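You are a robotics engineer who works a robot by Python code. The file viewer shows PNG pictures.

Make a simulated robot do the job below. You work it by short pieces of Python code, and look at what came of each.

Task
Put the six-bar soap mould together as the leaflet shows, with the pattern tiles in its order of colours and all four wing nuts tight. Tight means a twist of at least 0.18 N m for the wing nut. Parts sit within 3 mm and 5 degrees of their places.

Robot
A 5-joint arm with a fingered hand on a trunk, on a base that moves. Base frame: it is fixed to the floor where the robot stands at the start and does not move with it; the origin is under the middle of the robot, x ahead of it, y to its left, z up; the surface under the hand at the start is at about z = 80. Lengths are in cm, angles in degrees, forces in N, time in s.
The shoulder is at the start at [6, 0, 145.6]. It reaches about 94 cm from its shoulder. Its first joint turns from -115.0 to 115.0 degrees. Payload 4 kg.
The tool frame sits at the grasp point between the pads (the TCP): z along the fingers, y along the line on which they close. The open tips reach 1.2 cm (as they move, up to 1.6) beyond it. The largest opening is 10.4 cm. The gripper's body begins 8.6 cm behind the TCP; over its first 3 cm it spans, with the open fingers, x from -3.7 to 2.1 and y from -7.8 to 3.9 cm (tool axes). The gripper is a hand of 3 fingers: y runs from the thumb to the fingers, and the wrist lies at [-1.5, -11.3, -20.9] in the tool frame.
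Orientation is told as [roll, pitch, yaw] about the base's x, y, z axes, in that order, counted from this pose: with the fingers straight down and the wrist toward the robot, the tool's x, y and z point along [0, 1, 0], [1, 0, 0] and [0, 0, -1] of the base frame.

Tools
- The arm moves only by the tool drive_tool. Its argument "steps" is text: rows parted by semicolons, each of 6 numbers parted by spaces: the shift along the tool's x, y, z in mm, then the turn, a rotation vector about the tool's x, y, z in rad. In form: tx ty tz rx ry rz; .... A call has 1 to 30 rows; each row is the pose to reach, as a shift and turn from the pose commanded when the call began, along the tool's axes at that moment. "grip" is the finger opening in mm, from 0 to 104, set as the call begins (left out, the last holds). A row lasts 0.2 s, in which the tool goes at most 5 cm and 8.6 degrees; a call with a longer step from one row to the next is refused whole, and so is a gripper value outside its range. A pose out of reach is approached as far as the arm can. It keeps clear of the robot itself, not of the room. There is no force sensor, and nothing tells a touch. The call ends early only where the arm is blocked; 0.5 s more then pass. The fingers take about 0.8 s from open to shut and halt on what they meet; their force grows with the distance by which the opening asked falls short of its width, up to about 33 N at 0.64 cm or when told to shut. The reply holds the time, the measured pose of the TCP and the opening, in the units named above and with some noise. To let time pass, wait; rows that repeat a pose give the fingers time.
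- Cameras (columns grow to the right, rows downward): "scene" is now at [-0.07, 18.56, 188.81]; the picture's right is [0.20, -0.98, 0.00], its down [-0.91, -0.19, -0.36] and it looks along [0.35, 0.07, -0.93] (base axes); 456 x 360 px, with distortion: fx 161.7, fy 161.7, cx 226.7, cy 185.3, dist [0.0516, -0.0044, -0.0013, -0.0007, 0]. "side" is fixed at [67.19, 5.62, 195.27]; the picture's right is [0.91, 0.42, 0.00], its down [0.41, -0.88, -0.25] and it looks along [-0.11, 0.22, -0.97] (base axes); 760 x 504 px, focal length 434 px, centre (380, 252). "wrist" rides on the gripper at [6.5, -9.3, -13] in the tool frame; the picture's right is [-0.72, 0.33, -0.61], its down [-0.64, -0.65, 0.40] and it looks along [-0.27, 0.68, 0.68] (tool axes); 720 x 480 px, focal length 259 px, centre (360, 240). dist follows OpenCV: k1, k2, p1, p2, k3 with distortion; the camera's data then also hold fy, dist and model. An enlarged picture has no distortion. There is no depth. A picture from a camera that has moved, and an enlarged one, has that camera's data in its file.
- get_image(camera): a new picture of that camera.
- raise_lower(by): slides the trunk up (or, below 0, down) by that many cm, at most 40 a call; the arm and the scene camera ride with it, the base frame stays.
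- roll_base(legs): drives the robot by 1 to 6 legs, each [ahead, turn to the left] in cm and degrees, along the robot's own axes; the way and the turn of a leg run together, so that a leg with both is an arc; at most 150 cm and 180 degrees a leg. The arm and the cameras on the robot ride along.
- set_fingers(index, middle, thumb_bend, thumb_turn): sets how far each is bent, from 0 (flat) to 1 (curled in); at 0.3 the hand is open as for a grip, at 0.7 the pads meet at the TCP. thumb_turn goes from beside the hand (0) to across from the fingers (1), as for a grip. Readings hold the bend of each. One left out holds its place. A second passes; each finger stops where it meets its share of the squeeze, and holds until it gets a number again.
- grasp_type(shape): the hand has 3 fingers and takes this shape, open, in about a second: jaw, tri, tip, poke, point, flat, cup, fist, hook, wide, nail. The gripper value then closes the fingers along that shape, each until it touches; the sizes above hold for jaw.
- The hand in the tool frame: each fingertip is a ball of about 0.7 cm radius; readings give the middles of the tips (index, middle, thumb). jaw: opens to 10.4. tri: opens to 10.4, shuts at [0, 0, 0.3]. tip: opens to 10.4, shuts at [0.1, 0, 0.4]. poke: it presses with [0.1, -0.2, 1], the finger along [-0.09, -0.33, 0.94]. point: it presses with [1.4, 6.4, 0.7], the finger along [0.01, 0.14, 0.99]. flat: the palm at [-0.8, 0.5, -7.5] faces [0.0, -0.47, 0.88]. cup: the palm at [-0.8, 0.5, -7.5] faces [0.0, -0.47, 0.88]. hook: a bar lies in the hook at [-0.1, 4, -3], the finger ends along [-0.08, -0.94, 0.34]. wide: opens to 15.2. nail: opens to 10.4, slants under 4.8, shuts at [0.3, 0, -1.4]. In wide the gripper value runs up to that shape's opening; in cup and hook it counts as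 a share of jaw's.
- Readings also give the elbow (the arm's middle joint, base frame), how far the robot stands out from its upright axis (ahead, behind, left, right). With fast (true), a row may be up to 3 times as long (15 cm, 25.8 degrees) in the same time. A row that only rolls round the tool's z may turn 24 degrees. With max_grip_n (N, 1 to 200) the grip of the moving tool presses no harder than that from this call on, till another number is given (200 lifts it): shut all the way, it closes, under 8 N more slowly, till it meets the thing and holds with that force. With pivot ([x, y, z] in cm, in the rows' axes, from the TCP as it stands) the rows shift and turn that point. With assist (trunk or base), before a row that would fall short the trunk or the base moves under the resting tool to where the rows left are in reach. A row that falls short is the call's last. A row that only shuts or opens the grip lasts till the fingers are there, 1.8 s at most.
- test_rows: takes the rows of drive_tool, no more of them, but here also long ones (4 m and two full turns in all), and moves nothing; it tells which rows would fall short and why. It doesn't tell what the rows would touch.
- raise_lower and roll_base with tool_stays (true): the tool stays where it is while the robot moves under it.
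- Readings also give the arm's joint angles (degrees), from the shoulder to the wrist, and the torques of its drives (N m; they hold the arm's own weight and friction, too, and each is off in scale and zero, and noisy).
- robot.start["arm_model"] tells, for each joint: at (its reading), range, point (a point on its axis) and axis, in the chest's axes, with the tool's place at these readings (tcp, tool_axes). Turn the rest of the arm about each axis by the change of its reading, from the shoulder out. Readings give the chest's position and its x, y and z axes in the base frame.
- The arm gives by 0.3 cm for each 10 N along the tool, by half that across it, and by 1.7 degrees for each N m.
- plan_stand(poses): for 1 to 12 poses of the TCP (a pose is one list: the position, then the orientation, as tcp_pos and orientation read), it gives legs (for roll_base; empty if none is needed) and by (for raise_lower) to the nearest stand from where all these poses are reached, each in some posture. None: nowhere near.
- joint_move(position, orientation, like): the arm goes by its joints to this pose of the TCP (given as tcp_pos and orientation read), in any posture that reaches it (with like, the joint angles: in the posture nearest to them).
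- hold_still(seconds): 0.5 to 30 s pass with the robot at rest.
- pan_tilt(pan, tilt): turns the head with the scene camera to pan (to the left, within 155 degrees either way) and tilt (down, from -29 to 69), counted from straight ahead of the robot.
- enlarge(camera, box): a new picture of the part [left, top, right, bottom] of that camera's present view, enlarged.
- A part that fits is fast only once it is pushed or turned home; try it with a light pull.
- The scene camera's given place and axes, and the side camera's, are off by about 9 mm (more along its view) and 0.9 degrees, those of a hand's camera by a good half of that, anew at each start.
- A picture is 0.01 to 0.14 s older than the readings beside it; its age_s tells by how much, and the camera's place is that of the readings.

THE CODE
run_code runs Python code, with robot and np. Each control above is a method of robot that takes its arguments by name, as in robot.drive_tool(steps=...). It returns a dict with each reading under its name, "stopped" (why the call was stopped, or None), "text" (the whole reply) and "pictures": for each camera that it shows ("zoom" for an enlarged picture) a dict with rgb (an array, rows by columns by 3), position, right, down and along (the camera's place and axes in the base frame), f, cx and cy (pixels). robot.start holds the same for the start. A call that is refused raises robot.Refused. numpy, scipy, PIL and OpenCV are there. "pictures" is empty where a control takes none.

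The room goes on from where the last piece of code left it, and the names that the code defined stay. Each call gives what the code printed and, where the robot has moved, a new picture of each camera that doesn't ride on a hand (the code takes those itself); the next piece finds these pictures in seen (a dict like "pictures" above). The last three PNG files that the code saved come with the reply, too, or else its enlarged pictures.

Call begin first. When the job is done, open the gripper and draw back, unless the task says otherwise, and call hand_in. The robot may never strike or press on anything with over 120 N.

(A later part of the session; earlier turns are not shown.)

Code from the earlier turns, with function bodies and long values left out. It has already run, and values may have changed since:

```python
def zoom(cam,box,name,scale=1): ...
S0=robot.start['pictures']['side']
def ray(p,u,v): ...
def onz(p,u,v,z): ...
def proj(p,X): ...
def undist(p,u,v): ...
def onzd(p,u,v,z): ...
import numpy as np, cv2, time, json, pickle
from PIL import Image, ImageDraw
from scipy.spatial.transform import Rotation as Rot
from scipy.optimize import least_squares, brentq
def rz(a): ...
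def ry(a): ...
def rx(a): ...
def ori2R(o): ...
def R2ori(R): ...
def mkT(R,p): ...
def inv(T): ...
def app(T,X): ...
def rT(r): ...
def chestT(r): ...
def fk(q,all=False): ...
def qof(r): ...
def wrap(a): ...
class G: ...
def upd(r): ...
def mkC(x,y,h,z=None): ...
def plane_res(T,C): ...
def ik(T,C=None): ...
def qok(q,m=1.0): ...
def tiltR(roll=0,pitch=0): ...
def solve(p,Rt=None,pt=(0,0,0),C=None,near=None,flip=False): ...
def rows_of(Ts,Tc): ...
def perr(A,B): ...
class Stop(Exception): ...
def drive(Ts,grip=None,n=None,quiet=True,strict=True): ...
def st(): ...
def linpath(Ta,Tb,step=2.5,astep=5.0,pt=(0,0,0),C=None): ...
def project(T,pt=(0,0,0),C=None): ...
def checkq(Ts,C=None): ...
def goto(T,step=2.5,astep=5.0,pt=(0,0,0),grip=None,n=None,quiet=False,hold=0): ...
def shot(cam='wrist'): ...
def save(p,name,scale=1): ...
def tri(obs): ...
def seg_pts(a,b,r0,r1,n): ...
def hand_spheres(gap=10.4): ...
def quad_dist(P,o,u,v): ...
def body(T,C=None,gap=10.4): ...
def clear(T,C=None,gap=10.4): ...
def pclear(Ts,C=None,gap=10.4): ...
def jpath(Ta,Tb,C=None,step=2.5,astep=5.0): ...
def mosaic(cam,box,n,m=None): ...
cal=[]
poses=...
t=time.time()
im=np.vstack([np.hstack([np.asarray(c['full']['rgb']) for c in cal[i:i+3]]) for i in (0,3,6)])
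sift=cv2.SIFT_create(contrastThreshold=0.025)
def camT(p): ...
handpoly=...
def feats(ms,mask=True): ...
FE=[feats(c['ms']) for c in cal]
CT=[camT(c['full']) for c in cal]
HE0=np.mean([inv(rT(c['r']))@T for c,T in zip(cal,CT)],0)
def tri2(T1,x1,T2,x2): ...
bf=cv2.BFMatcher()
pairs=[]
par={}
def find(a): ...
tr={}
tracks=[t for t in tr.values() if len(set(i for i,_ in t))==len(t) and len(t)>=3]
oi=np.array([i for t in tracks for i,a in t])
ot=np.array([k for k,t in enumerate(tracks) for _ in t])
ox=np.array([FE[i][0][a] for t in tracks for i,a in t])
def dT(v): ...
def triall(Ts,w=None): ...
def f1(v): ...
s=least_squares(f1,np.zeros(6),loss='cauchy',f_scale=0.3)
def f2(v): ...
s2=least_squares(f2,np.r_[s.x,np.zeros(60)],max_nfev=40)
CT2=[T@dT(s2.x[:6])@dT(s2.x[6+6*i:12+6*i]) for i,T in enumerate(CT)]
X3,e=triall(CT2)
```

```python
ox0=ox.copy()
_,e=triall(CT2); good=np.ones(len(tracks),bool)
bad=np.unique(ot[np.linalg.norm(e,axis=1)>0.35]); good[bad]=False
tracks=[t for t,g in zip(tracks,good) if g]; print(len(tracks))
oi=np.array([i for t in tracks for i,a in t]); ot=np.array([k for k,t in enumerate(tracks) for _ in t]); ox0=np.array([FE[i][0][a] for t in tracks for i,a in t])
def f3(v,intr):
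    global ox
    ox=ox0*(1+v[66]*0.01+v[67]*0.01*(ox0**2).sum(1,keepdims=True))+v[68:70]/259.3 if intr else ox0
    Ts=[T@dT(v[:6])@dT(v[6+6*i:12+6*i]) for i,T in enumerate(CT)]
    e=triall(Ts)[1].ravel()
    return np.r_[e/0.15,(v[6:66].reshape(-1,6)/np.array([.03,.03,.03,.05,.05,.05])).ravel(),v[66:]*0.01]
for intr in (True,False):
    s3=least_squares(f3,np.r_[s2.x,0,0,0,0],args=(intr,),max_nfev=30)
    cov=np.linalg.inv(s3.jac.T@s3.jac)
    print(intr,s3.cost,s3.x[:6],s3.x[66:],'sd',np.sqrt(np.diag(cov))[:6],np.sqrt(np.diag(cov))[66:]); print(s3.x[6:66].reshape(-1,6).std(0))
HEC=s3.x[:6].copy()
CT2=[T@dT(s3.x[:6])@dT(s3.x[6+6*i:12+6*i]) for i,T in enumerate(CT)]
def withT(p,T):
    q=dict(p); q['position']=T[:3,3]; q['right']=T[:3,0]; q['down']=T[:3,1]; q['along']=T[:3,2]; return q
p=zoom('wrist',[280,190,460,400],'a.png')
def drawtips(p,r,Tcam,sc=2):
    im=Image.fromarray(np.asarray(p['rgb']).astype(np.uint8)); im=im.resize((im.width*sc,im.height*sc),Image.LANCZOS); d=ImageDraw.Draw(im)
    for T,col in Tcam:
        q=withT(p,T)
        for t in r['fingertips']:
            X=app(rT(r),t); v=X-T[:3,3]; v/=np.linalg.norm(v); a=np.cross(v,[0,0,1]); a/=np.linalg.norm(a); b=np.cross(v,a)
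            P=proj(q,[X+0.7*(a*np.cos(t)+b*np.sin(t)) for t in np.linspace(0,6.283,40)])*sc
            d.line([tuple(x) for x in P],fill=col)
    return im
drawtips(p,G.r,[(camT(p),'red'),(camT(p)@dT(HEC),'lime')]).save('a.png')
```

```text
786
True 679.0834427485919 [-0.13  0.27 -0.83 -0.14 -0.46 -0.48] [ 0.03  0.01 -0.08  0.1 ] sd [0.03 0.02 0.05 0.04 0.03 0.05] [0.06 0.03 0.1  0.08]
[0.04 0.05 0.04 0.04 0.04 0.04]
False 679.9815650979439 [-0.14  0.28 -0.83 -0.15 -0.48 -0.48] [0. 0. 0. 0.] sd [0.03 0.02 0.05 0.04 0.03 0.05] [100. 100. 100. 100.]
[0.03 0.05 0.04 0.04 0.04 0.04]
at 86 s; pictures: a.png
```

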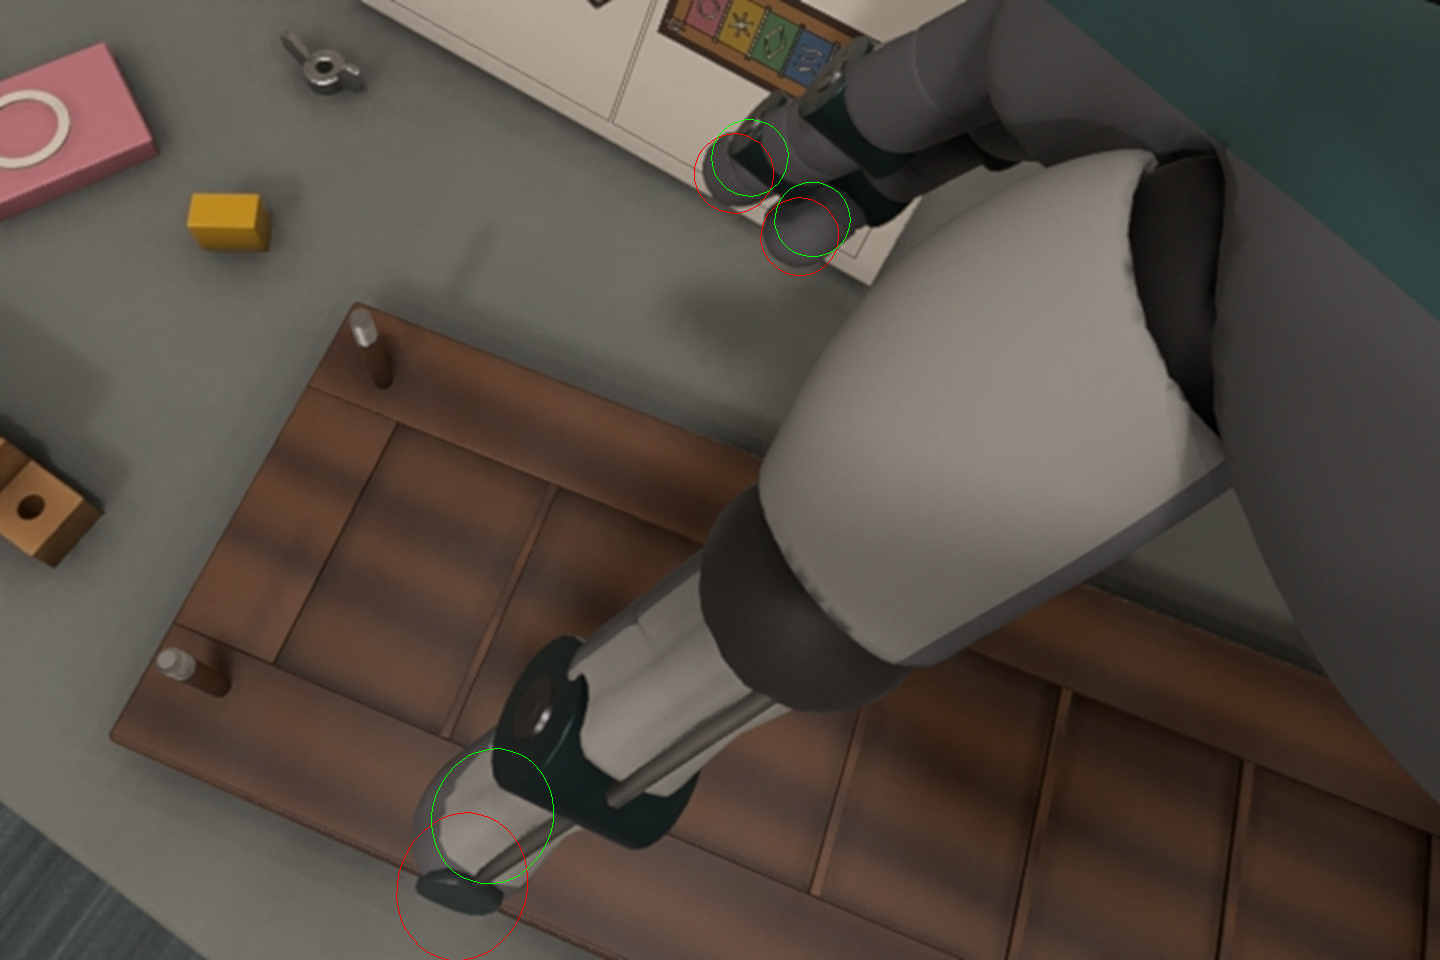

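```python
ox=ox0
X3,e=triall(CT2)
sidem=mosaic('side',[220,20,520,470],4,8)
FS=feats(sidem,mask=False); print(len(FS[0]))
TS0=camT(S0)
# all wrist features, matched to the side features, triangulated from tracks
obs=[]
desc=np.array([FE[i][1][a] for t in tracks for i,a in t])
ps=app(inv(TS0),X3); ps=ps[:,:2]/ps[:,2:]
for k,t in enumerate(tracks):
    near=np.where(np.linalg.norm(FS[0]-ps[k],axis=1)*434<14)[0]
    if len(near)<2: continue
    d=np.min([np.linalg.norm(FS[1][near]-FE[i][1][a],axis=1) for i,a in t],0); o=np.argsort(d)
    if d[o[0]]<0.45 and d[o[0]]<0.8*d[o[1]]: obs.append((k,near[o[0]]))
print(len(obs))
Xo=X3[[k for k,_ in obs]]; xo=FS[0][[j for _,j in obs]]
def fs(v):
    q=app(inv(TS0@dT(v)),Xo); return ((q[:,:2]/q[:,2:]-xo)*434).ravel()
s4=least_squares(fs,np.zeros(6),loss='cauchy',f_scale=2); s4=least_squares(fs,s4.x,loss='cauchy',f_scale=0.2)
e=np.linalg.norm(s4.fun.reshape(-1,2),axis=1); print(s4.x,(e<0.4).sum(),np.median(e))
print(np.c_[Xo,e][e<0.4])
```

```text
10347
67
[ 0.34 -0.65 -0.35 -0.46  0.2  -0.51] 37 0.2885844073866738
[[45.77 83.15 90.73  0.32]
 [44.57 37.01 80.9   0.16]
 [45.93 61.54 88.47  0.1 ]
 [61.76 14.38 82.15  0.05]
 [61.73 10.16 81.67  0.1 ]
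 [61.73 10.16 81.67  0.1 ]
 [61.89 10.19 82.07  0.08]
 [61.95  8.62 82.    0.06]
 [43.56 70.92 85.39  0.14]
 [43.6  70.74 85.43  0.06]
 [45.89 60.79 88.28  0.2 ]
 [64.52 27.74 85.5   0.29]
 [28.66 51.3  81.78  0.22]
 [25.53 34.11 81.76  0.06]
 [28.12 23.68 81.68  0.2 ]
 [61.91  9.43 82.    0.03]
 [44.43 71.07 86.92  0.09]
 [44.   32.54 81.    0.23]
 [48.65 43.85 91.15  0.14]
 [48.65 43.85 91.15  0.14]
 [47.19 73.26 92.01  0.18]
 [46.47 82.89 91.93  0.11]
 [45.   32.66 80.99  0.19]
 [45.18 53.92 86.3   0.12]
 [49.08 43.92 91.83  0.29]
 [45.57 37.13 80.89  0.19]
 [45.07 32.7  80.91  0.17]
 [43.96 54.81 84.26  0.13]
 [51.63 48.04 96.79  0.03]
 [51.39 45.21 96.05  0.27]
 [46.05 32.78 80.94  0.14]
 [61.52 13.52 81.71  0.1 ]
 [62.01  7.27 82.    0.02]
 [49.16 65.44 94.5   0.13]
 [44.57 54.87 85.35  0.14]
 [48.78 22.22 81.03  0.29]
 [48.8  22.23 80.97  0.2 ]]
at 86 s; pictures: 205_zoom.png, 206_zoom.png, 207_zoom.png
```

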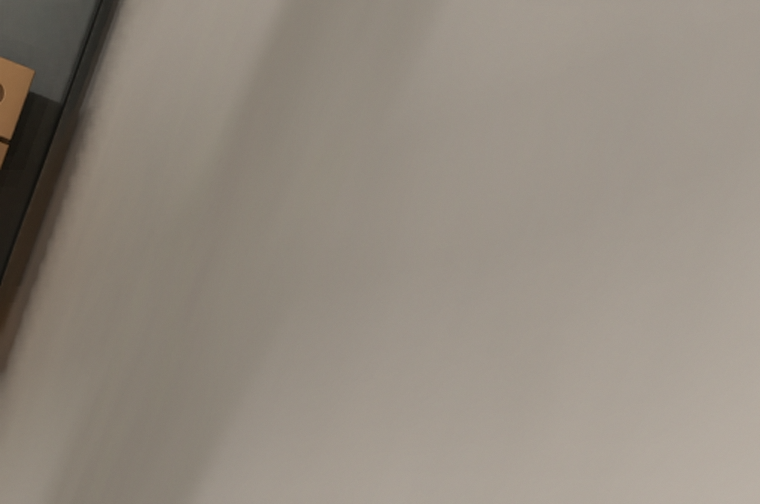

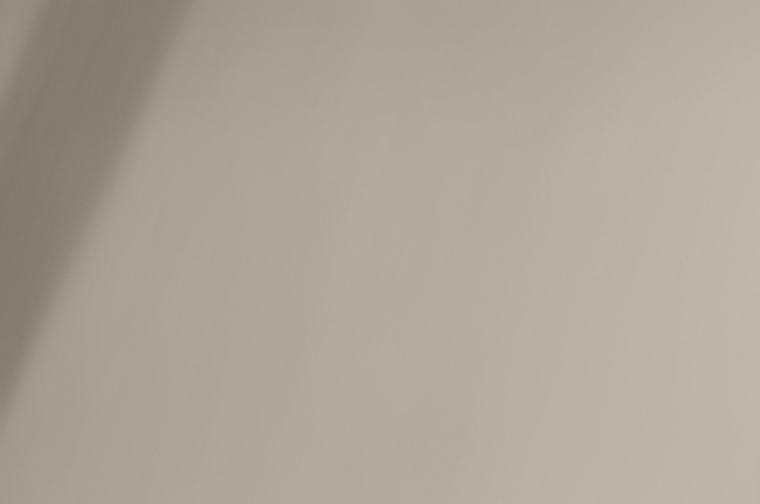

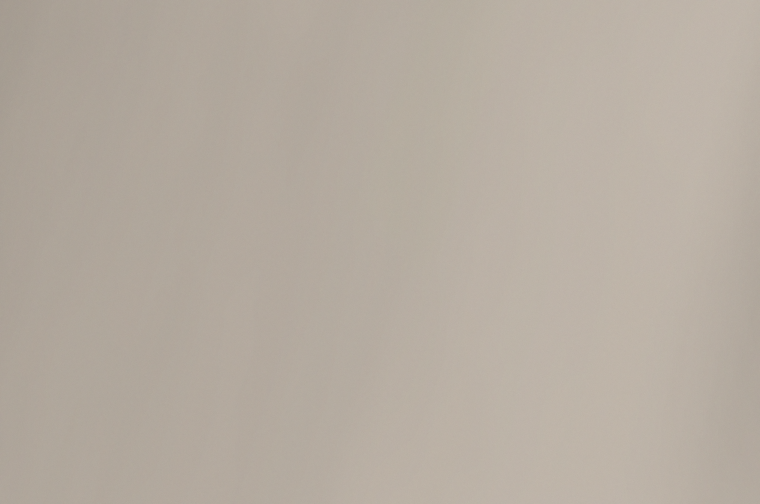

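```python
SIDEC=s4.x.copy()
lib4=r'''
def camT(p):
    R=np.array([p['right'],p['down'],p['along']],float).T
    return mkT(Rot.from_matrix(R).as_matrix(),p['position'])
def fix(p,cam):
    T=camT(p)@dT({'wrist':HEC,'side':SIDEC,'scene':SCENEC}[cam]); q=withT(p,T); q['rgb']=np.asarray(p['rgb']).astype(np.uint8); q['cam']=cam
    return q
def grab(cam,box=None):
    if box is None: return fix(shot(cam),cam)
    return fix(robot.enlarge(camera=cam,box=[float(b) for b in box])['pictures']['zoom'],cam)
SIZE={'wrist':(720,480,259.3,360,240),'side':(760,504,434.,380,252),'scene':(456,360,161.7,226.7,185.3)}
def camnow(cam):
    w,h,f,cx,cy=SIZE[cam]
    if cam=='wrist': T=G.T@HE0@dT(HEC)
    elif cam=='side': T=TS0@dT(SIDEC)
    else: T=camT(shot('scene'))@dT(SCENEC)
    return withT(dict(f=f,cx=cx,cy=cy),T)
def look(cam,X,rad,maxz=6.0):
    """enlarged picture round world point X, radius rad cm"""
    c=camnow(cam); w,h,f,cx,cy=SIZE[cam]; X=np.asarray(X,float)
    P=proj(c,X+rad*np.array([c['right'],-c['right'],c['down'],-c['down']])); u,v=proj(c,X)
    hh=max(np.abs(P-[u,v]).max(),h/2/maxz); hh=min(hh,h/2); hw=hh*w/h
    u=np.clip(u,hw,w-hw); v=np.clip(v,hh,h-hh)
    return grab(cam,[u-hw,v-hh,u+hw,v+hh])
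def ortho(ps,F,xr,yr,res=0.02):
    """rectify onto the xy plane of frame F; picture right = -y, up = +x"""
    if isinstance(ps,dict): ps=[ps]
    xs=np.arange(xr[1]-res/2,xr[0],-res); ys=np.arange(yr[1]-res/2,yr[0],-res)
    Xg,Yg=np.meshgrid(xs,ys,indexing='ij'); P=app(F,np.stack([Xg,Yg,0*Xg],-1).reshape(-1,3))
    out=np.zeros((len(xs),len(ys),3),np.uint8)
    for p in ps:
        uv=(proj(p,P)-0.5).reshape(len(xs),len(ys),2).astype(np.float32); h,w=p['rgb'].shape[:2]
        front=((P-p['position'])@p['along']>0).reshape(len(xs),len(ys))
        m=(uv[...,0]>=0)&(uv[...,0]<=w-1)&(uv[...,1]>=0)&(uv[...,1]<=h-1)&front
        if m.any(): out[m]=cv2.remap(p['rgb'],uv[...,0],uv[...,1],cv2.INTER_CUBIC)[m]
    return out
def grid(im,xr,yr,res,step=1.0,col=(0,255,255),alpha=0.35):
    o=im.copy()
    for x in np.arange(np.ceil(xr[0]/step)*step,xr[1],step):
        v=int(round((xr[1]-x)/res-0.5)); cv2.line(o,(0,v),(o.shape[1],v),col,1)
    for y in np.arange(np.ceil(yr[0]/step)*step,yr[1],step):
        u=int(round((yr[1]-y)/res-0.5)); cv2.line(o,(u,0),(u,o.shape[0]),col,1)
    o=cv2.addWeighted(o,alpha,im,1-alpha,0)
    for x in np.arange(np.ceil(xr[0]/step)*step,xr[1],step): cv2.putText(o,'%g'%round(x,2),(2,int((xr[1]-x)/res)-2),0,0.35,(255,255,0),1)
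    for y in np.arange(np.ceil(yr[0]/step)*step,yr[1],step): cv2.putText(o,'%g'%round(y,2),(int((yr[1]-y)/res)+2,10),0,0.35,(255,255,0),1)
    return o
def FR(x,y,z,yaw): return mkT(rz(yaw),[x,y,z])
def gam(im,g=0.7): return (255*(np.asarray(im)/255.)**g).astype(np.uint8)
'''
exec(lib4); SCENEC=np.zeros(6)
SM=[fix(p,'side') for p in sidem]
WV=[[withT(dict(p,rgb=np.asarray(p['rgb']).astype(np.uint8)),T) for p in c['ms']] for c,T in zip(cal,CT2)]
F=FR(28.7,35,81.75,13.4); xr=(-8,8); yr=(-20,20)
a=[grid(gam(ortho(v,F,xr,yr,0.03)),xr,yr,0.03,2) for v in (SM,WV[4],WV[2])]
save(np.vstack(a),'a.png')
```

```text
at 86 s; pictures: a.png
```

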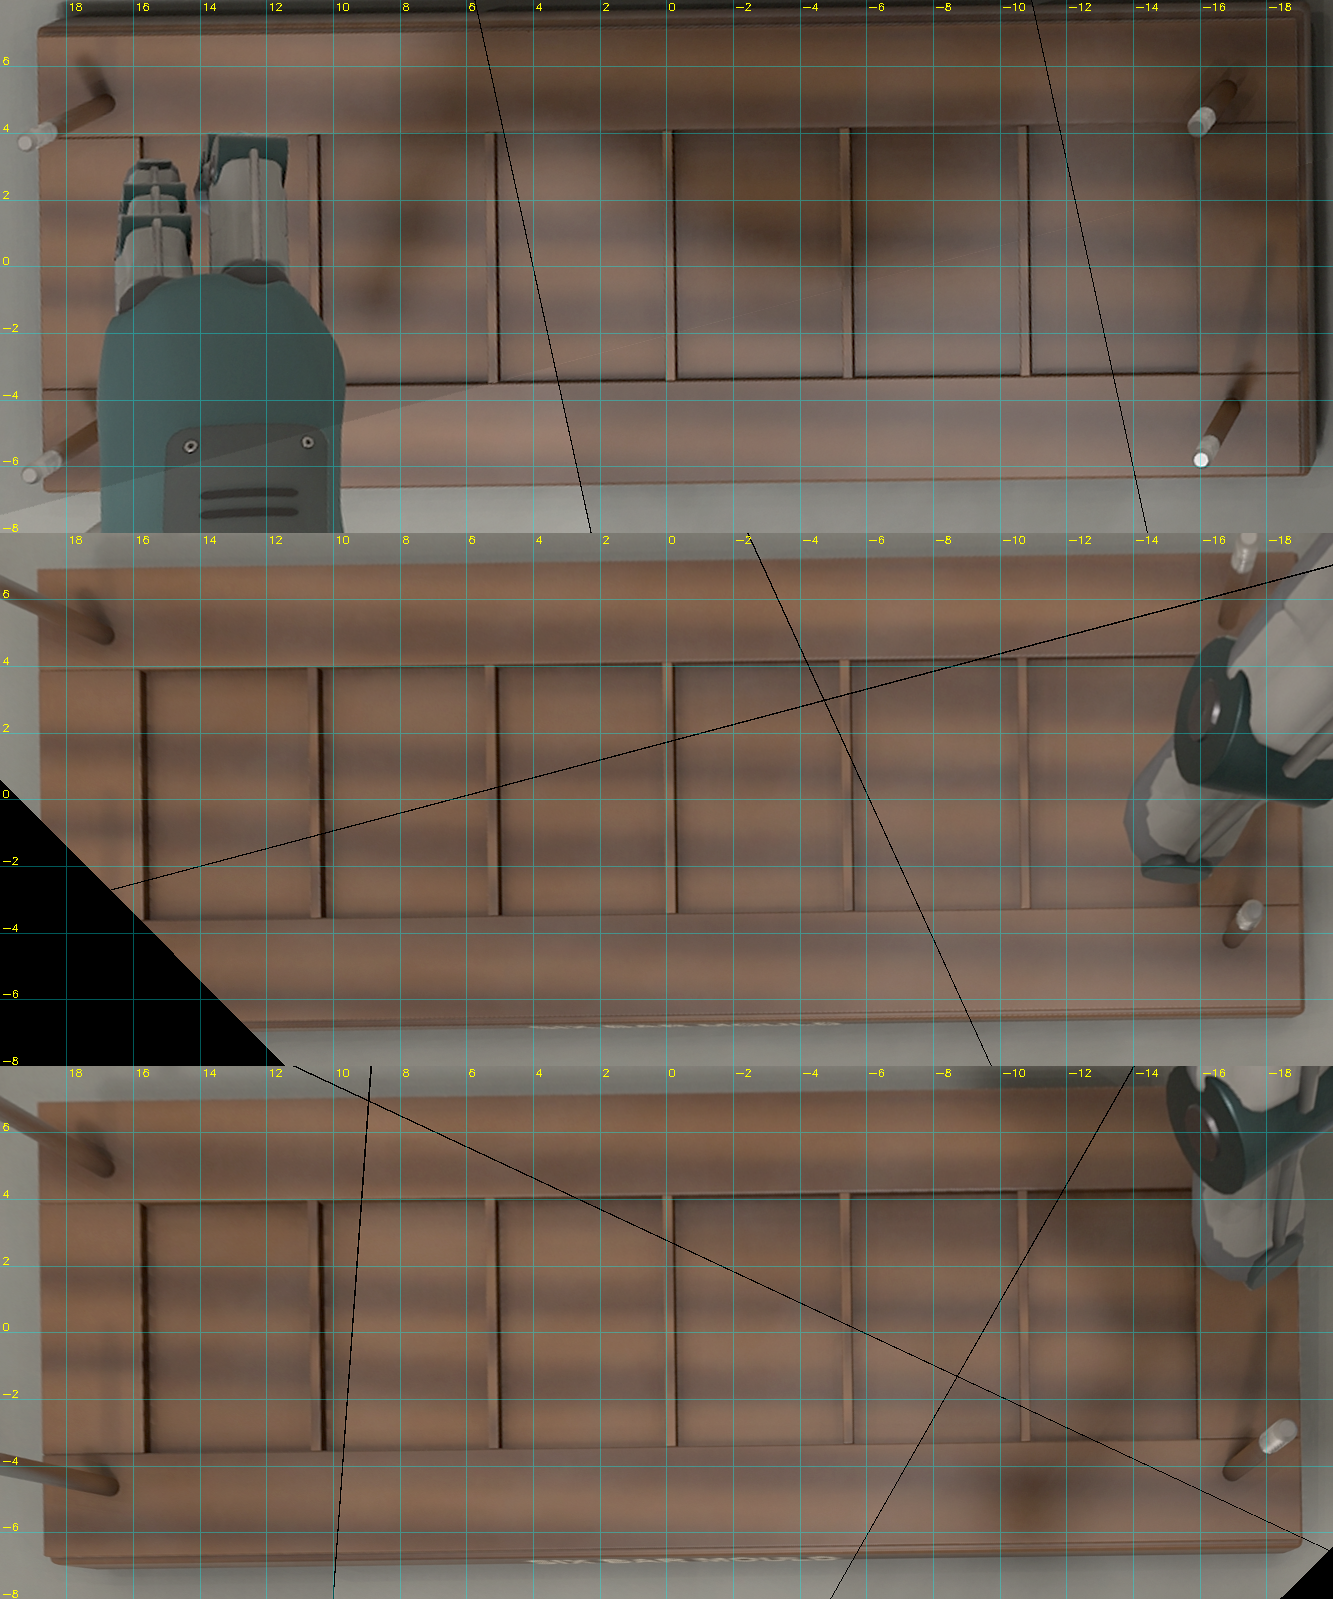

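```python
lib5=r'''
from scipy.ndimage import map_coordinates, gaussian_filter
def prep(p):
    if 'g' not in p:
        p['g']=np.sqrt(gaussian_filter(p['rgb'].astype(np.float32),(0.8,0.8,0))+4)*16
    return p['g']
def edgefit(views,model,x0,widths=(0.4,0.2,0.1,0.06),dens=5,prior=None,mask=None,thr=2.0,verbose=False):
    """model(x,p) -> array (n,2,3) of 3D segments. widths in cm"""
    x=np.array(x0,float); x00=x.copy()
    for wd in widths:
        M=[]
        for vi,p in enumerate(views):
            g=prep(p); h,w=g.shape[:2]; S=np.array(model(x,p)); 
            for si,(A,B) in enumerate(S):
                n=max(2,int(np.linalg.norm(B-A)*dens)); s=(np.arange(n)+0.5)/n
                P=A+(B-A)*s[:,None]; dep=(P-p['position'])@p['along']
                if dep.min()<3: continue
                uv=proj(p,P); t=proj(p,B)-proj(p,A)
                if np.linalg.norm(t)<1e-6: continue
                t/=np.linalg.norm(t); nn=np.array([-t[1],t[0]])
                ppc=p['f']/dep.mean(); K=int(max(2,np.ceil(wd*ppc)))+1; off=np.arange(-K-1,K+2)
                ok=(uv[:,0]>K+3)&(uv[:,0]<w-K-3)&(uv[:,1]>K+3)&(uv[:,1]<h-K-3)
                if mask is not None: ok&=mask(p,P,uv)
                if not ok.any(): continue
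                uv=uv[ok]; s=s[ok]; prof=0
                for dt in (-2,0,2):
                    Q=uv[:,None,:]+off[None,:,None]*nn+dt*t-0.5
                    prof=prof+np.stack([map_coordinates(g[...,c],[Q[...,1],Q[...,0]],order=1,mode='nearest') for c in range(3)],-1)/3
                gr=np.linalg.norm(prof[:,2:]-prof[:,:-2],axis=-1)/2; o=off[1:-1]
                k=np.argmax(gr[:,1:-1]*np.exp(-0.5*(o[1:-1]/(K*0.9))**2),1)+1; ii=np.arange(len(k))
                a,b,c=gr[ii,k-1],gr[ii,k],gr[ii,k+1]; good=(b>=a)&(b>=c)&(b>thr)
                d=o[k]+0.5*(a-c)/np.minimum(a-2*b+c,-1e-6)
                if good.any(): M.append((vi,si,s[good],(uv+d[:,None]*nn)[good],nn,ppc))
        def res(x):
            out=[]; Sc={}
            for vi,si,s,q,nn,ppc in M:
                p=views[vi]
                if vi not in Sc: Sc[vi]=np.array(model(x,p))
                A,B=Sc[vi][si]; out.append((proj(p,A+(B-A)*s[:,None])-q)@nn/ppc)
            return np.concatenate(out)
        fsn=max(wd/4,0.015)
        def res2(x):
            e=res(x); e=np.sign(e)*np.sqrt(np.log1p((e/fsn)**2)+1e-12)
            return np.r_[e,(x-x00)/(np.array(prior) if prior is not None else 1e3)]
        x=least_squares(res2,x,max_nfev=15,diff_step=None,x_scale=1.0).x
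    e=res(x)
    if verbose: print('n',len(e),'med',round(float(np.median(np.abs(e))),4),'inl',round(float(np.mean(np.abs(e)<0.05)),2))
    return x
def rect(F,hx,hy,z=0,cx=0,cy=0):
    P=app(F,[[cx-hx,cy-hy,z],[cx+hx,cy-hy,z],[cx+hx,cy+hy,z],[cx-hx,cy+hy,z]])
    return [(P[i],P[(i+1)%4]) for i in range(4)]
def circ(F,r,c=(0,0,0),n=12):
    P=app(F,[[c[0]+r*np.cos(t),c[1]+r*np.sin(t),c[2]] for t in np.arange(n)*2*np.pi/n])
    return [(P[i],P[(i+1)%n]) for i in range(n)]
def draw(p,segs,sc=1,col='lime',im=None,g=1.0):
    if im is None:
        im=Image.fromarray(gam(p['rgb'],g)); im=im.resize((int(im.width*sc),int(im.height*sc)),Image.LANCZOS)
    d=ImageDraw.Draw(im)
    for A,B in segs: d.line([tuple(proj(p,A)*sc-0.5),tuple(proj(p,B)*sc-0.5)],fill=col)
    return im
def nohand(p,P,uv):
    if p.get('cam')=='side': return np.ones(len(uv),bool)
    q=(uv-[p['cx'],p['cy']])/p['f']*259.3+[360,240]
    return np.array([cv2.pointPolygonTest(handpoly,(float(a),float(b)),False)<0 for a,b in q])
'''
exec(lib5)
allv=SM+[p for v in WV for p in v]
def basemodel(x,p):
    F=FR(*x[:4]); hx,hy,px,pit,rib=x[4:9]
    S=rect(F,hx,hy)
    for k in range(6): S+=rect(F,px,(pit-rib)/2,0,0,(k-2.5)*pit)
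    return S
c=app(F,[0.35,-0.1,0])
t=time.time()
xb=edgefit(allv,basemodel,[c[0],c[1],81.75,14.15,6.8,18.9,3.77,5.33,0.28],widths=(0.12,0.08,0.05),dens=1.5,mask=nohand,verbose=True)
print(np.round(xb,3).tolist(),time.time()-t)
ims=[]
for k,(x,y) in dict(yellow=(29.5,81),pink=(29,68),purple=(44.8,34.8),green=(47.5,24),orange=(71.2,35.7),blue=(34,8.5)).items():
    xr=(-6,6); yr=(-6,6); ims.append(grid(gam(ortho(SM,FR(x,y,80.85,0),xr,yr,0.025)),xr,yr,0.025,2))
save(np.vstack([np.hstack(ims[:3]),np.hstack(ims[3:])]),'a.png')
```

```text
n 2558 med 0.0099 inl 0.93
[29.048, 35.007, 81.734, 14.205, 6.853, 18.875, 3.794, 5.322, 0.253] 18.396628379821777
at 86 s; pictures: a.png
```

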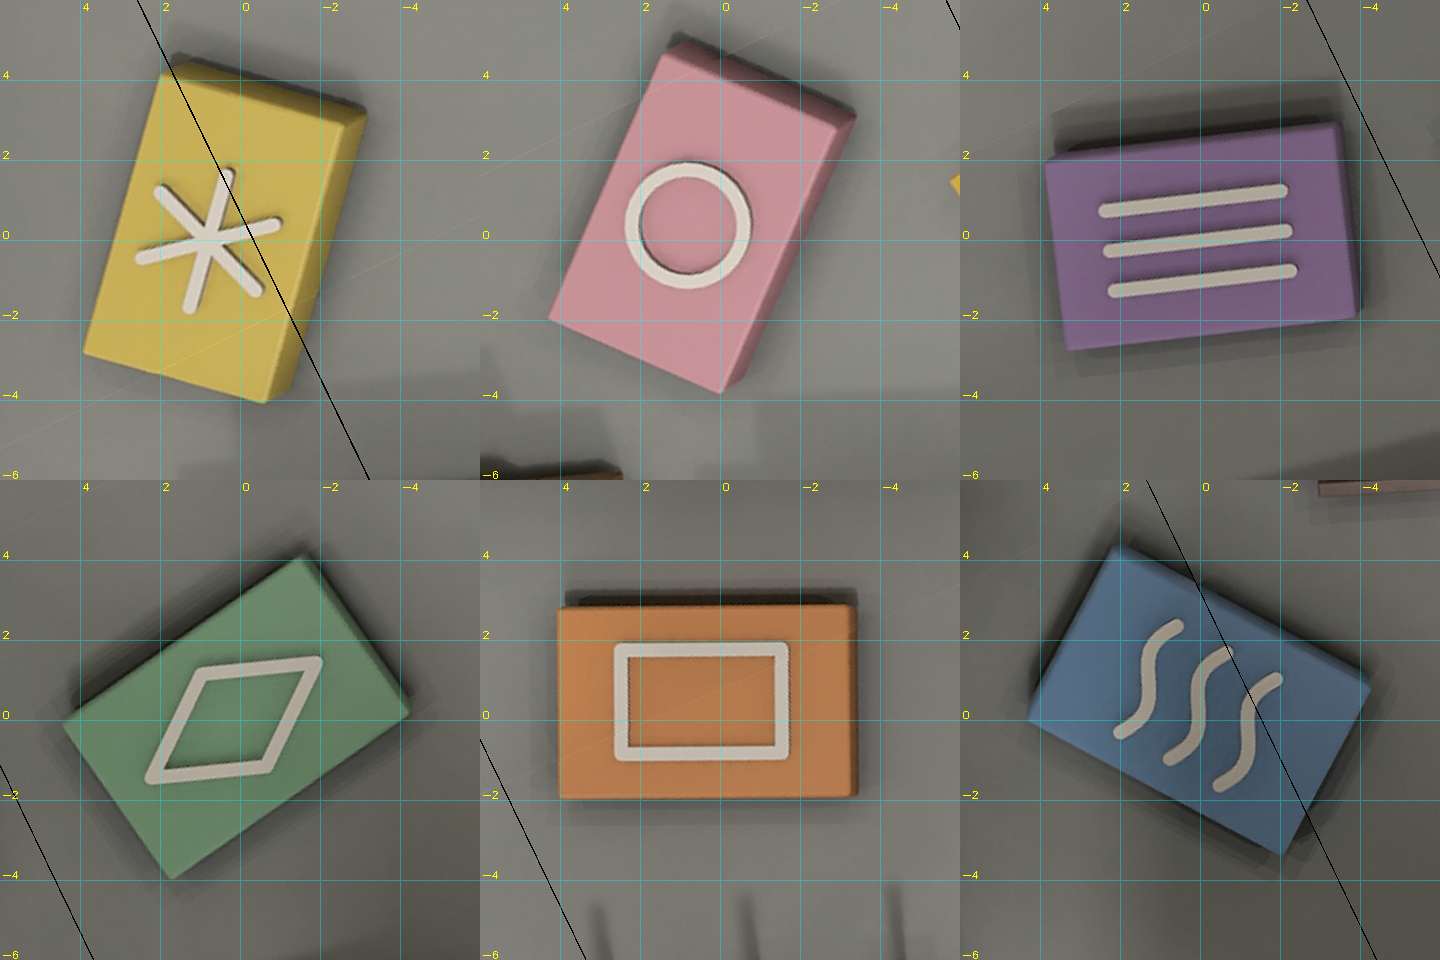

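```python
FB=FR(*xb[:4])
def boxedges(F,lo,hi,p,sil=False):
    """visible edges of an axis-aligned box in frame F"""
    c=app(inv(F),p['position']); lo=np.array(lo,float); hi=np.array(hi,float); S=[]
    vis={(a,0):c[a]<lo[a] for a in range(3)}; vis.update({(a,1):c[a]>hi[a] for a in range(3)})
    for a in range(3):
        b,d=(a+1)%3,(a+2)%3
        for i in (0,1):
            for j in (0,1):
                v=int(vis[(b,i)])+int(vis[(d,j)])
                if v==0 or (sil and v==2): continue
                A=lo.copy(); A[b]=(lo,hi)[i][b]; A[d]=(lo,hi)[j][d]; B=A.copy(); B[a]=hi[a]
                S.append((app(F,A),app(F,B)))
    return S
T0s=dict(yellow=(29.55,81.8,-16),pink=(29.4,68.8,-23),purple=(44.85,34.87,96.5),green=(47.55,24.15,125),orange=(71.65,36.15,90.4),blue=(34.5,8.55,62))
TILE={}
for k,(x,y,a) in T0s.items():
    F0=FR(x,y,80.85,a)
    def m(x,p):
        F=FR(*x[:4]); c=app(inv(F0),p['position']); S=[]
        hx,hy,th=x[4:7]
        S=rect(F,hx,hy); B=rect(F,hx,hy,-th)
        for i,v in enumerate([c[1]<-6,c[0]>8,c[1]>6,c[0]<-8]):
            if v: S.append(B[i])
        return S
    vs=[p for p in allv if (lambda uv:(-100<uv[0]<860 and -100<uv[1]<600))(proj(p,F0[:3,3]))]
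    x=edgefit(vs,m,[x,y,80.85,a,3.65,2.4,0.85],widths=(0.2,0.12,0.06),dens=2,mask=nohand,verbose=True)
    print(k,np.round(x,3).tolist()); TILE[k]=x
ims=[]
for (x,y,z) in [(21.5,76.5,83),(20.5,62.5,83)]:
    xr=(-4,4); yr=(-9,9); ims.append(grid(gam(ortho(SM,FR(x,y,z,0),xr,yr,0.025)),xr,yr,0.025,1))
a=np.hstack(ims)
xr=(-4,4); yr=(-22,22)
b=[grid(gam(ortho(SM,FR(x,y,z,3.3),xr,yr,44/1440)),xr,yr,44/1440,2) for x,y,z in [(66.5,69,83),(77,7,83)]]
save(np.vstack([a]+[x[:,:1440] for x in b]),'a.png')
```

```text
n 341 med 0.0074 inl 1.0
yellow [29.489, 81.854, 80.68, -15.588, 3.659, 2.457, 0.98]
n 452 med 0.0072 inl 0.97
pink [29.374, 68.797, 80.696, -23.448, 3.652, 2.422, 1.011]
n 463 med 0.0059 inl 0.97
purple [44.79, 34.828, 80.719, 96.638, 3.649, 2.403, 0.961]
n 354 med 0.0071 inl 0.99
green [47.503, 24.137, 80.744, 125.159, 3.658, 2.397, 0.954]
n 240 med 0.0078 inl 0.99
orange [71.645, 36.134, 80.761, 90.624, 3.65, 2.428, 0.972]
n 247 med 0.0087 inl 0.98
blue [34.385, 8.554, 80.753, 62.064, 3.65, 2.396, 0.969]
at 86 s; pictures: a.png
```

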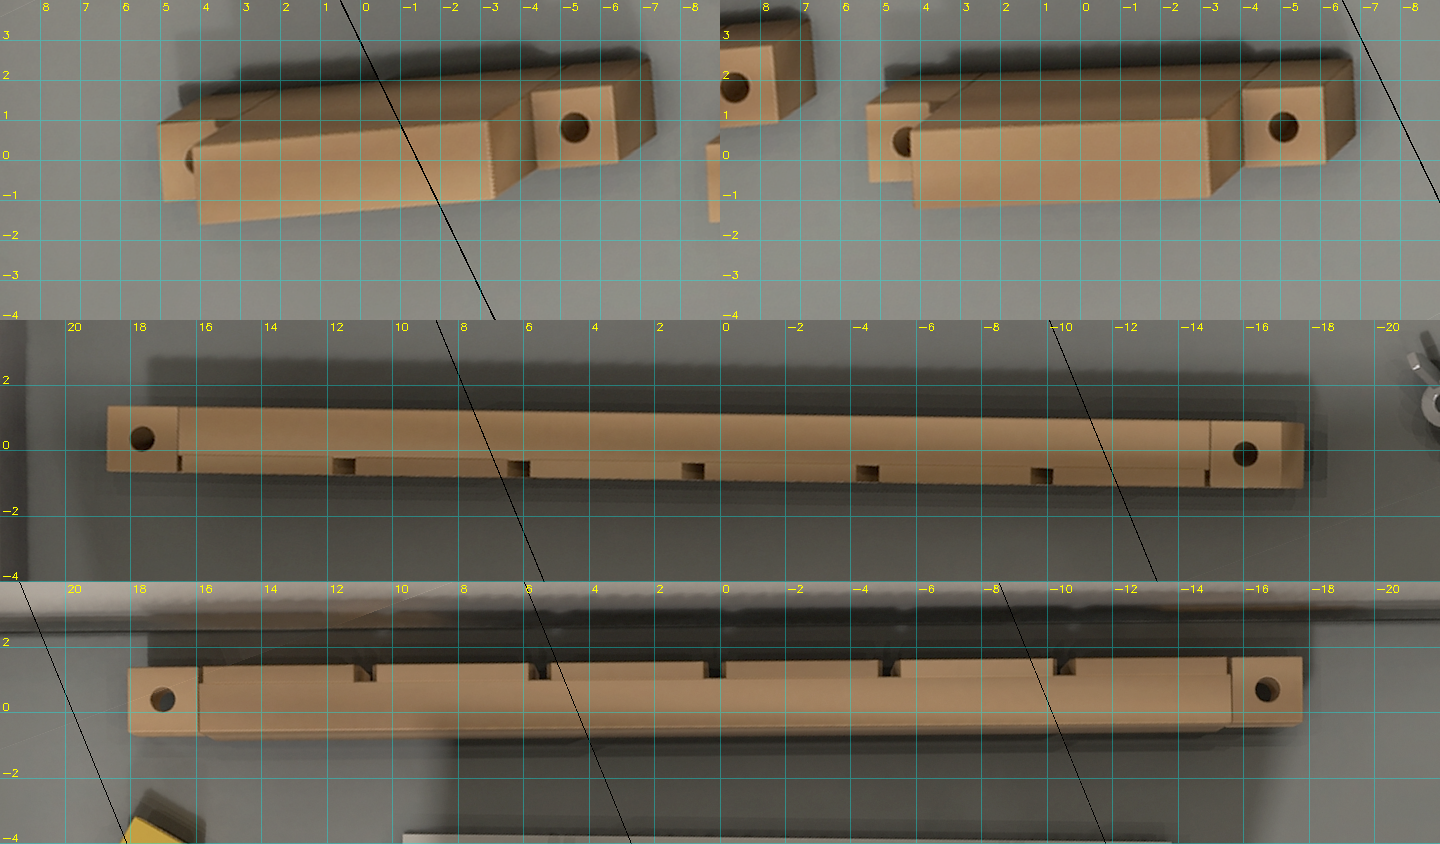

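```python
ZT=79.75
ims=[]
for (x,y) in [(37.7,62.6),(69.2,47.7),(54.3,9.4),(59.2,-13)]:
    p=look('side',[x,y,80.5],3)
    xr=(-3.5,3.5); yr=(-3.5,3.5); ims.append(grid(gam(ortho(p,FR(x,y,80.6,0),xr,yr,0.02)),xr,yr,0.02,1))
xr=(-7,7); yr=(-14,14)
b=grid(gam(ortho(SM,FR(60.3,31,85.5,3.4),xr,yr,0.02)),xr,yr,0.02,1)
save(np.vstack([np.hstack(ims),b]),'a.png')
goto(solve([30,32,100]))
ims=[]
for sh in ['jaw','tip','nail','tri']:
    r=upd(robot.grasp_type(shape=sh))
    for g in [100,73,48,30,15,0]:
        r=drive([G.Tc]*2,grip=g); r=upd(robot.hold_still(seconds=0.6))
        print(sh,g,r['finger_gap'],r['bend'],r['fingertips'])
        if g in (73,15): ims.append(grab('wrist',[280,200,460,400])['rgb'][:,120:600])
save(np.vstack([np.hstack(ims[0::2]),np.hstack(ims[1::2])]),'b.png',0.8)
r=upd(robot.grasp_type(shape='jaw'))
```

```text
tcp [30.12 32.04 99.96] ori [ 0.  -0.2 51. ] err [ 0.12  0.04 -0.04] [ 0.16 -0.13  0.04] gap 10.39 q [-51.   65.4 126.7 -49.2  -0.1] cz 145.54
jaw 100 10.01 [0.32, 0.31, 0.31, 0.97] [[0.55, 5.76, 0.28], [-1.03, 5.71, 0.39], [-0.07, -5.82, 0.17]]
jaw 73 7.25 [0.42, 0.42, 0.42, 0.99] [[0.55, 4.29, 0.48], [-1.13, 4.5, 0.43], [-0.01, -4.5, 0.24]]
jaw 48 4.78 [0.52, 0.52, 0.51, 1.0] [[0.55, 3.21, 0.37], [-1.12, 3.15, 0.32], [0.01, -3.19, 0.38]]
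jaw 30 2.97 [0.58, 0.59, 0.58, 1.0] [[0.61, 2.14, 0.41], [-1.16, 2.17, 0.32], [0.03, -2.27, 0.32]]
jaw 15 1.59 [0.65, 0.65, 0.64, 1.0] [[0.65, 1.43, 0.35], [-1.09, 1.41, 0.34], [-0.04, -1.52, 0.33]]
jaw 0 0.0 [0.71, 0.72, 0.74, 1.0] [[0.61, 0.24, 0.35], [-0.98, 0.06, 0.28], [-0.1, 0.02, 0.1]]
tip 100 9.63 [0.32, 0.93, 0.33, 0.97] [[0.05, 5.65, 0.3], [-0.92, -0.39, -4.67], [-0.03, -5.87, 0.17]]
tip 73 7.32 [0.41, 0.93, 0.42, 1.0] [[-0.09, 4.44, 0.43], [-0.92, -0.39, -4.67], [0.03, -4.37, 0.27]]
tip 48 4.71 [0.51, 0.93, 0.52, 1.0] [[-0.01, 3.02, 0.45], [-0.92, -0.39, -4.67], [0.01, -3.19, 0.25]]
tip 30 2.84 [0.58, 0.93, 0.59, 1.0] [[0.06, 2.13, 0.36], [-0.92, -0.39, -4.67], [0.01, -2.27, 0.33]]
tip 15 1.41 [0.63, 0.93, 0.64, 1.0] [[0.12, 1.38, 0.42], [-0.92, -0.39, -4.67], [-0.02, -1.49, 0.31]]
tip 0 0.0 [0.77, 0.97, 0.78, 1.0] [[0.48, -1.59, -0.46], [-0.94, -0.1, -5.4], [-0.61, 1.01, -0.57]]
nail 100 10.03 [0.32, 0.93, 0.31, 0.97] [[0.08, 5.58, 0.36], [-0.88, -0.42, -4.77], [0.0, -5.75, 0.27]]
nail 73 7.14 [0.42, 0.93, 0.42, 1.0] [[0.0, 4.33, 0.38], [-0.88, -0.42, -4.77], [-0.04, -4.5, 0.34]]
nail 48 4.86 [0.59, 0.93, 0.39, 1.0] [[0.15, 3.08, -1.4], [-0.83, -0.35, -4.82], [0.11, -3.24, -1.33]]
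nail 30 2.99 [0.7, 0.93, 0.5, 1.0] [[0.18, 2.17, -1.48], [-0.83, -0.35, -4.82], [0.12, -2.28, -1.48]]
nail 15 1.41 [0.73, 0.93, 0.5, 1.0] [[0.33, 1.48, -1.28], [-0.96, -0.35, -4.69], [0.33, -1.47, -1.45]]
nail 0 0.0 [0.77, 0.98, 0.52, 1.0] [[0.41, 0.32, -1.34], [-0.92, -0.27, -5.4], [0.31, -0.51, -1.52]]
tri 100 9.67 [0.32, 0.31, 0.33, 0.97] [[0.89, 5.73, 0.36], [-0.97, 5.87, 0.41], [0.04, -5.75, 0.26]]
tri 73 7.2 [0.42, 0.42, 0.43, 0.99] [[0.86, 4.41, 0.41], [-0.84, 4.38, 0.4], [-0.16, -4.45, 0.29]]
tri 48 4.81 [0.52, 0.52, 0.5, 1.0] [[0.79, 3.07, 0.41], [-0.87, 3.09, 0.38], [-0.08, -3.12, 0.26]]
tri 30 3.05 [0.59, 0.59, 0.58, 1.0] [[0.87, 2.04, 0.28], [-0.92, 2.25, 0.37], [-0.01, -2.29, 0.26]]
tri 15 1.36 [0.65, 0.64, 0.65, 1.0] [[0.82, 1.43, 0.35], [-0.92, 1.41, 0.36], [0.0, -1.58, 0.27]]
tri 0 0.0 [0.71, 0.72, 0.7, 1.0] [[0.78, 0.56, 0.28], [-0.95, 0.1, 0.16], [-0.04, 0.41, 0.02]]
at 141 s; pictures: scene, side, a.png, b.png
```

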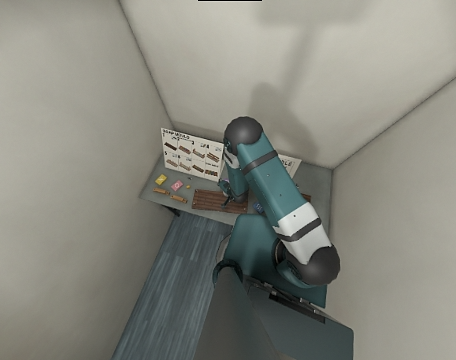

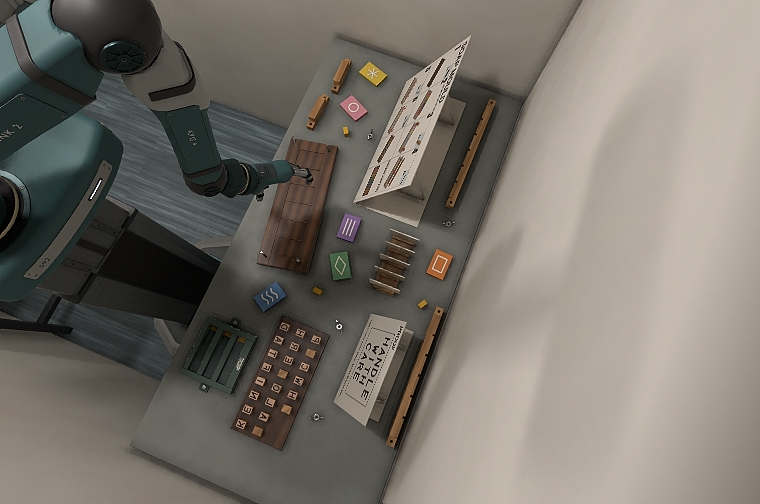

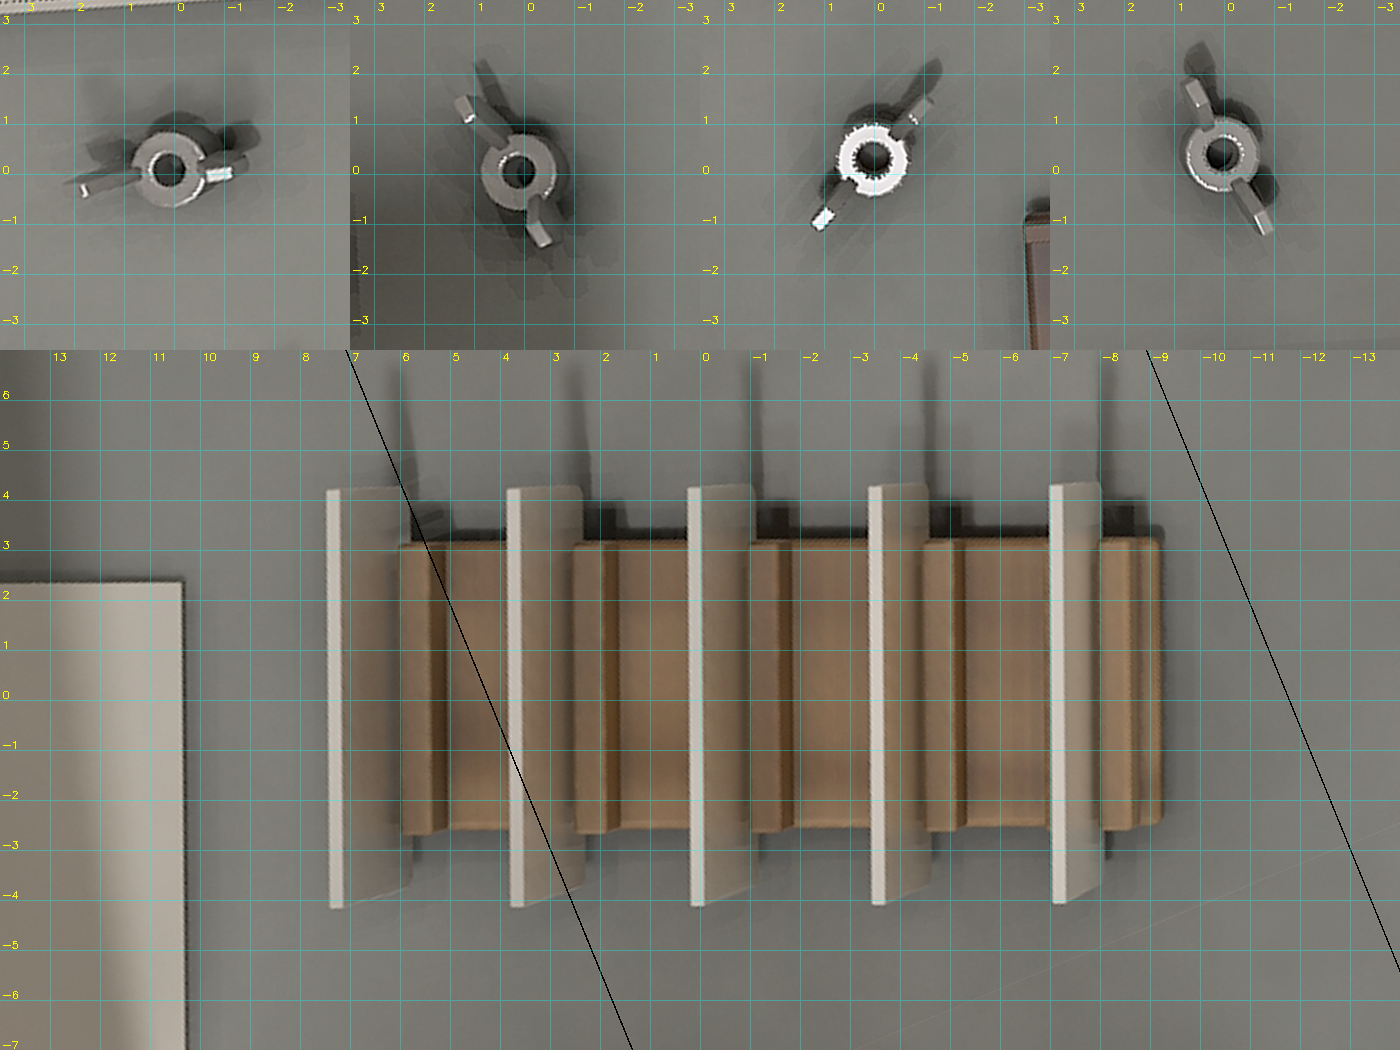

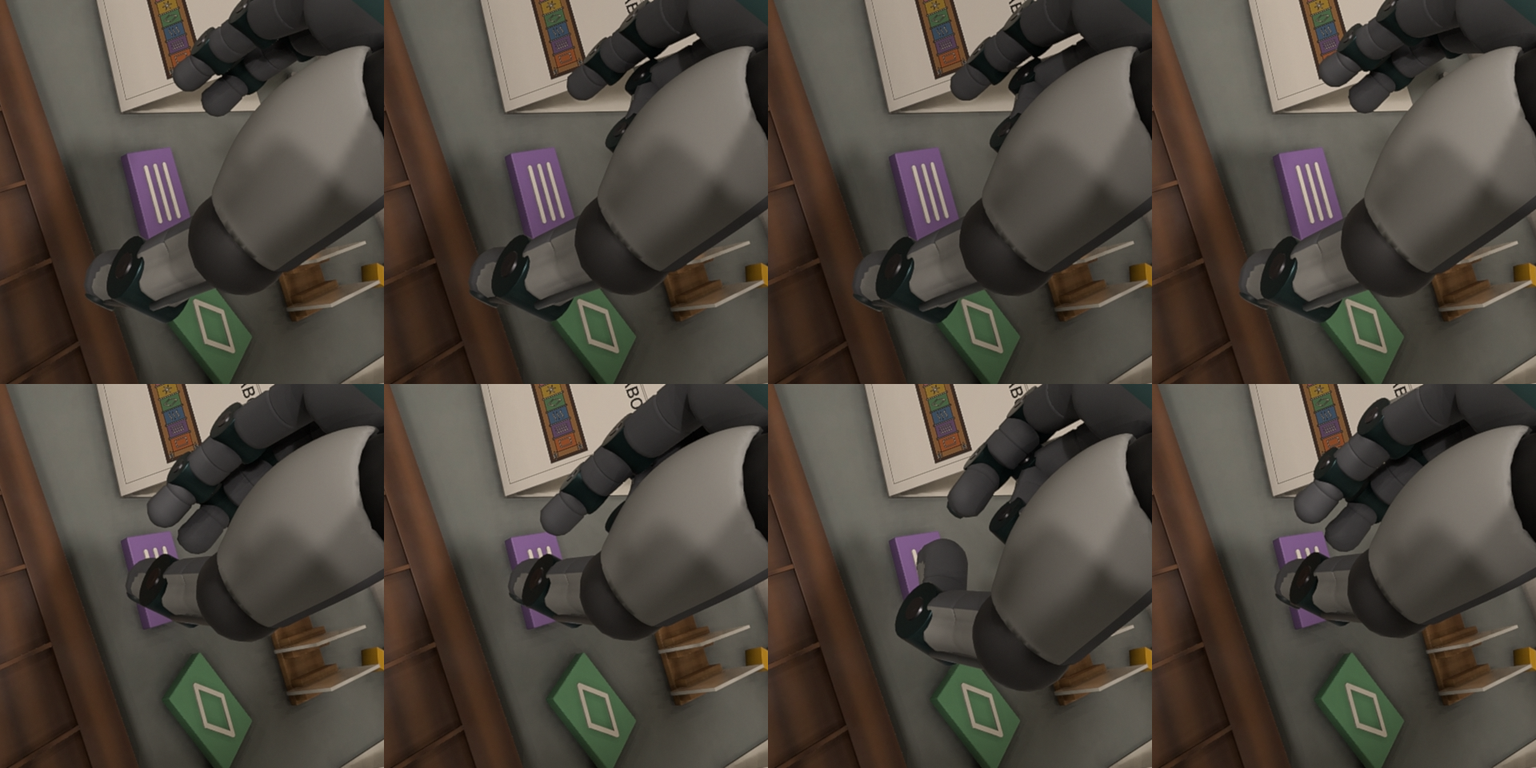

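```python
p=grab('side',[40,200,250,370])
im=Image.fromarray(gam(p['rgb'],0.5)).resize((1520,1008),Image.LANCZOS); d=ImageDraw.Draw(im)
for (x,y) in [(10,-15),(10,15),(0,-15),(0,15),(-10,-15),(10,0)]:
    P=proj(p,[[x,y,z] for z in (30,60,80,100,120)])*2
    d.line([tuple(a) for a in P],fill='lime'); d.text(tuple(P[2]),'%d,%d'%(x,y),fill='yellow')
    for a in P: d.ellipse([a[0]-3,a[1]-3,a[0]+3,a[1]+3],outline='red')
im.save('a.png')
```

```text
at 143 s; pictures: a.png
```

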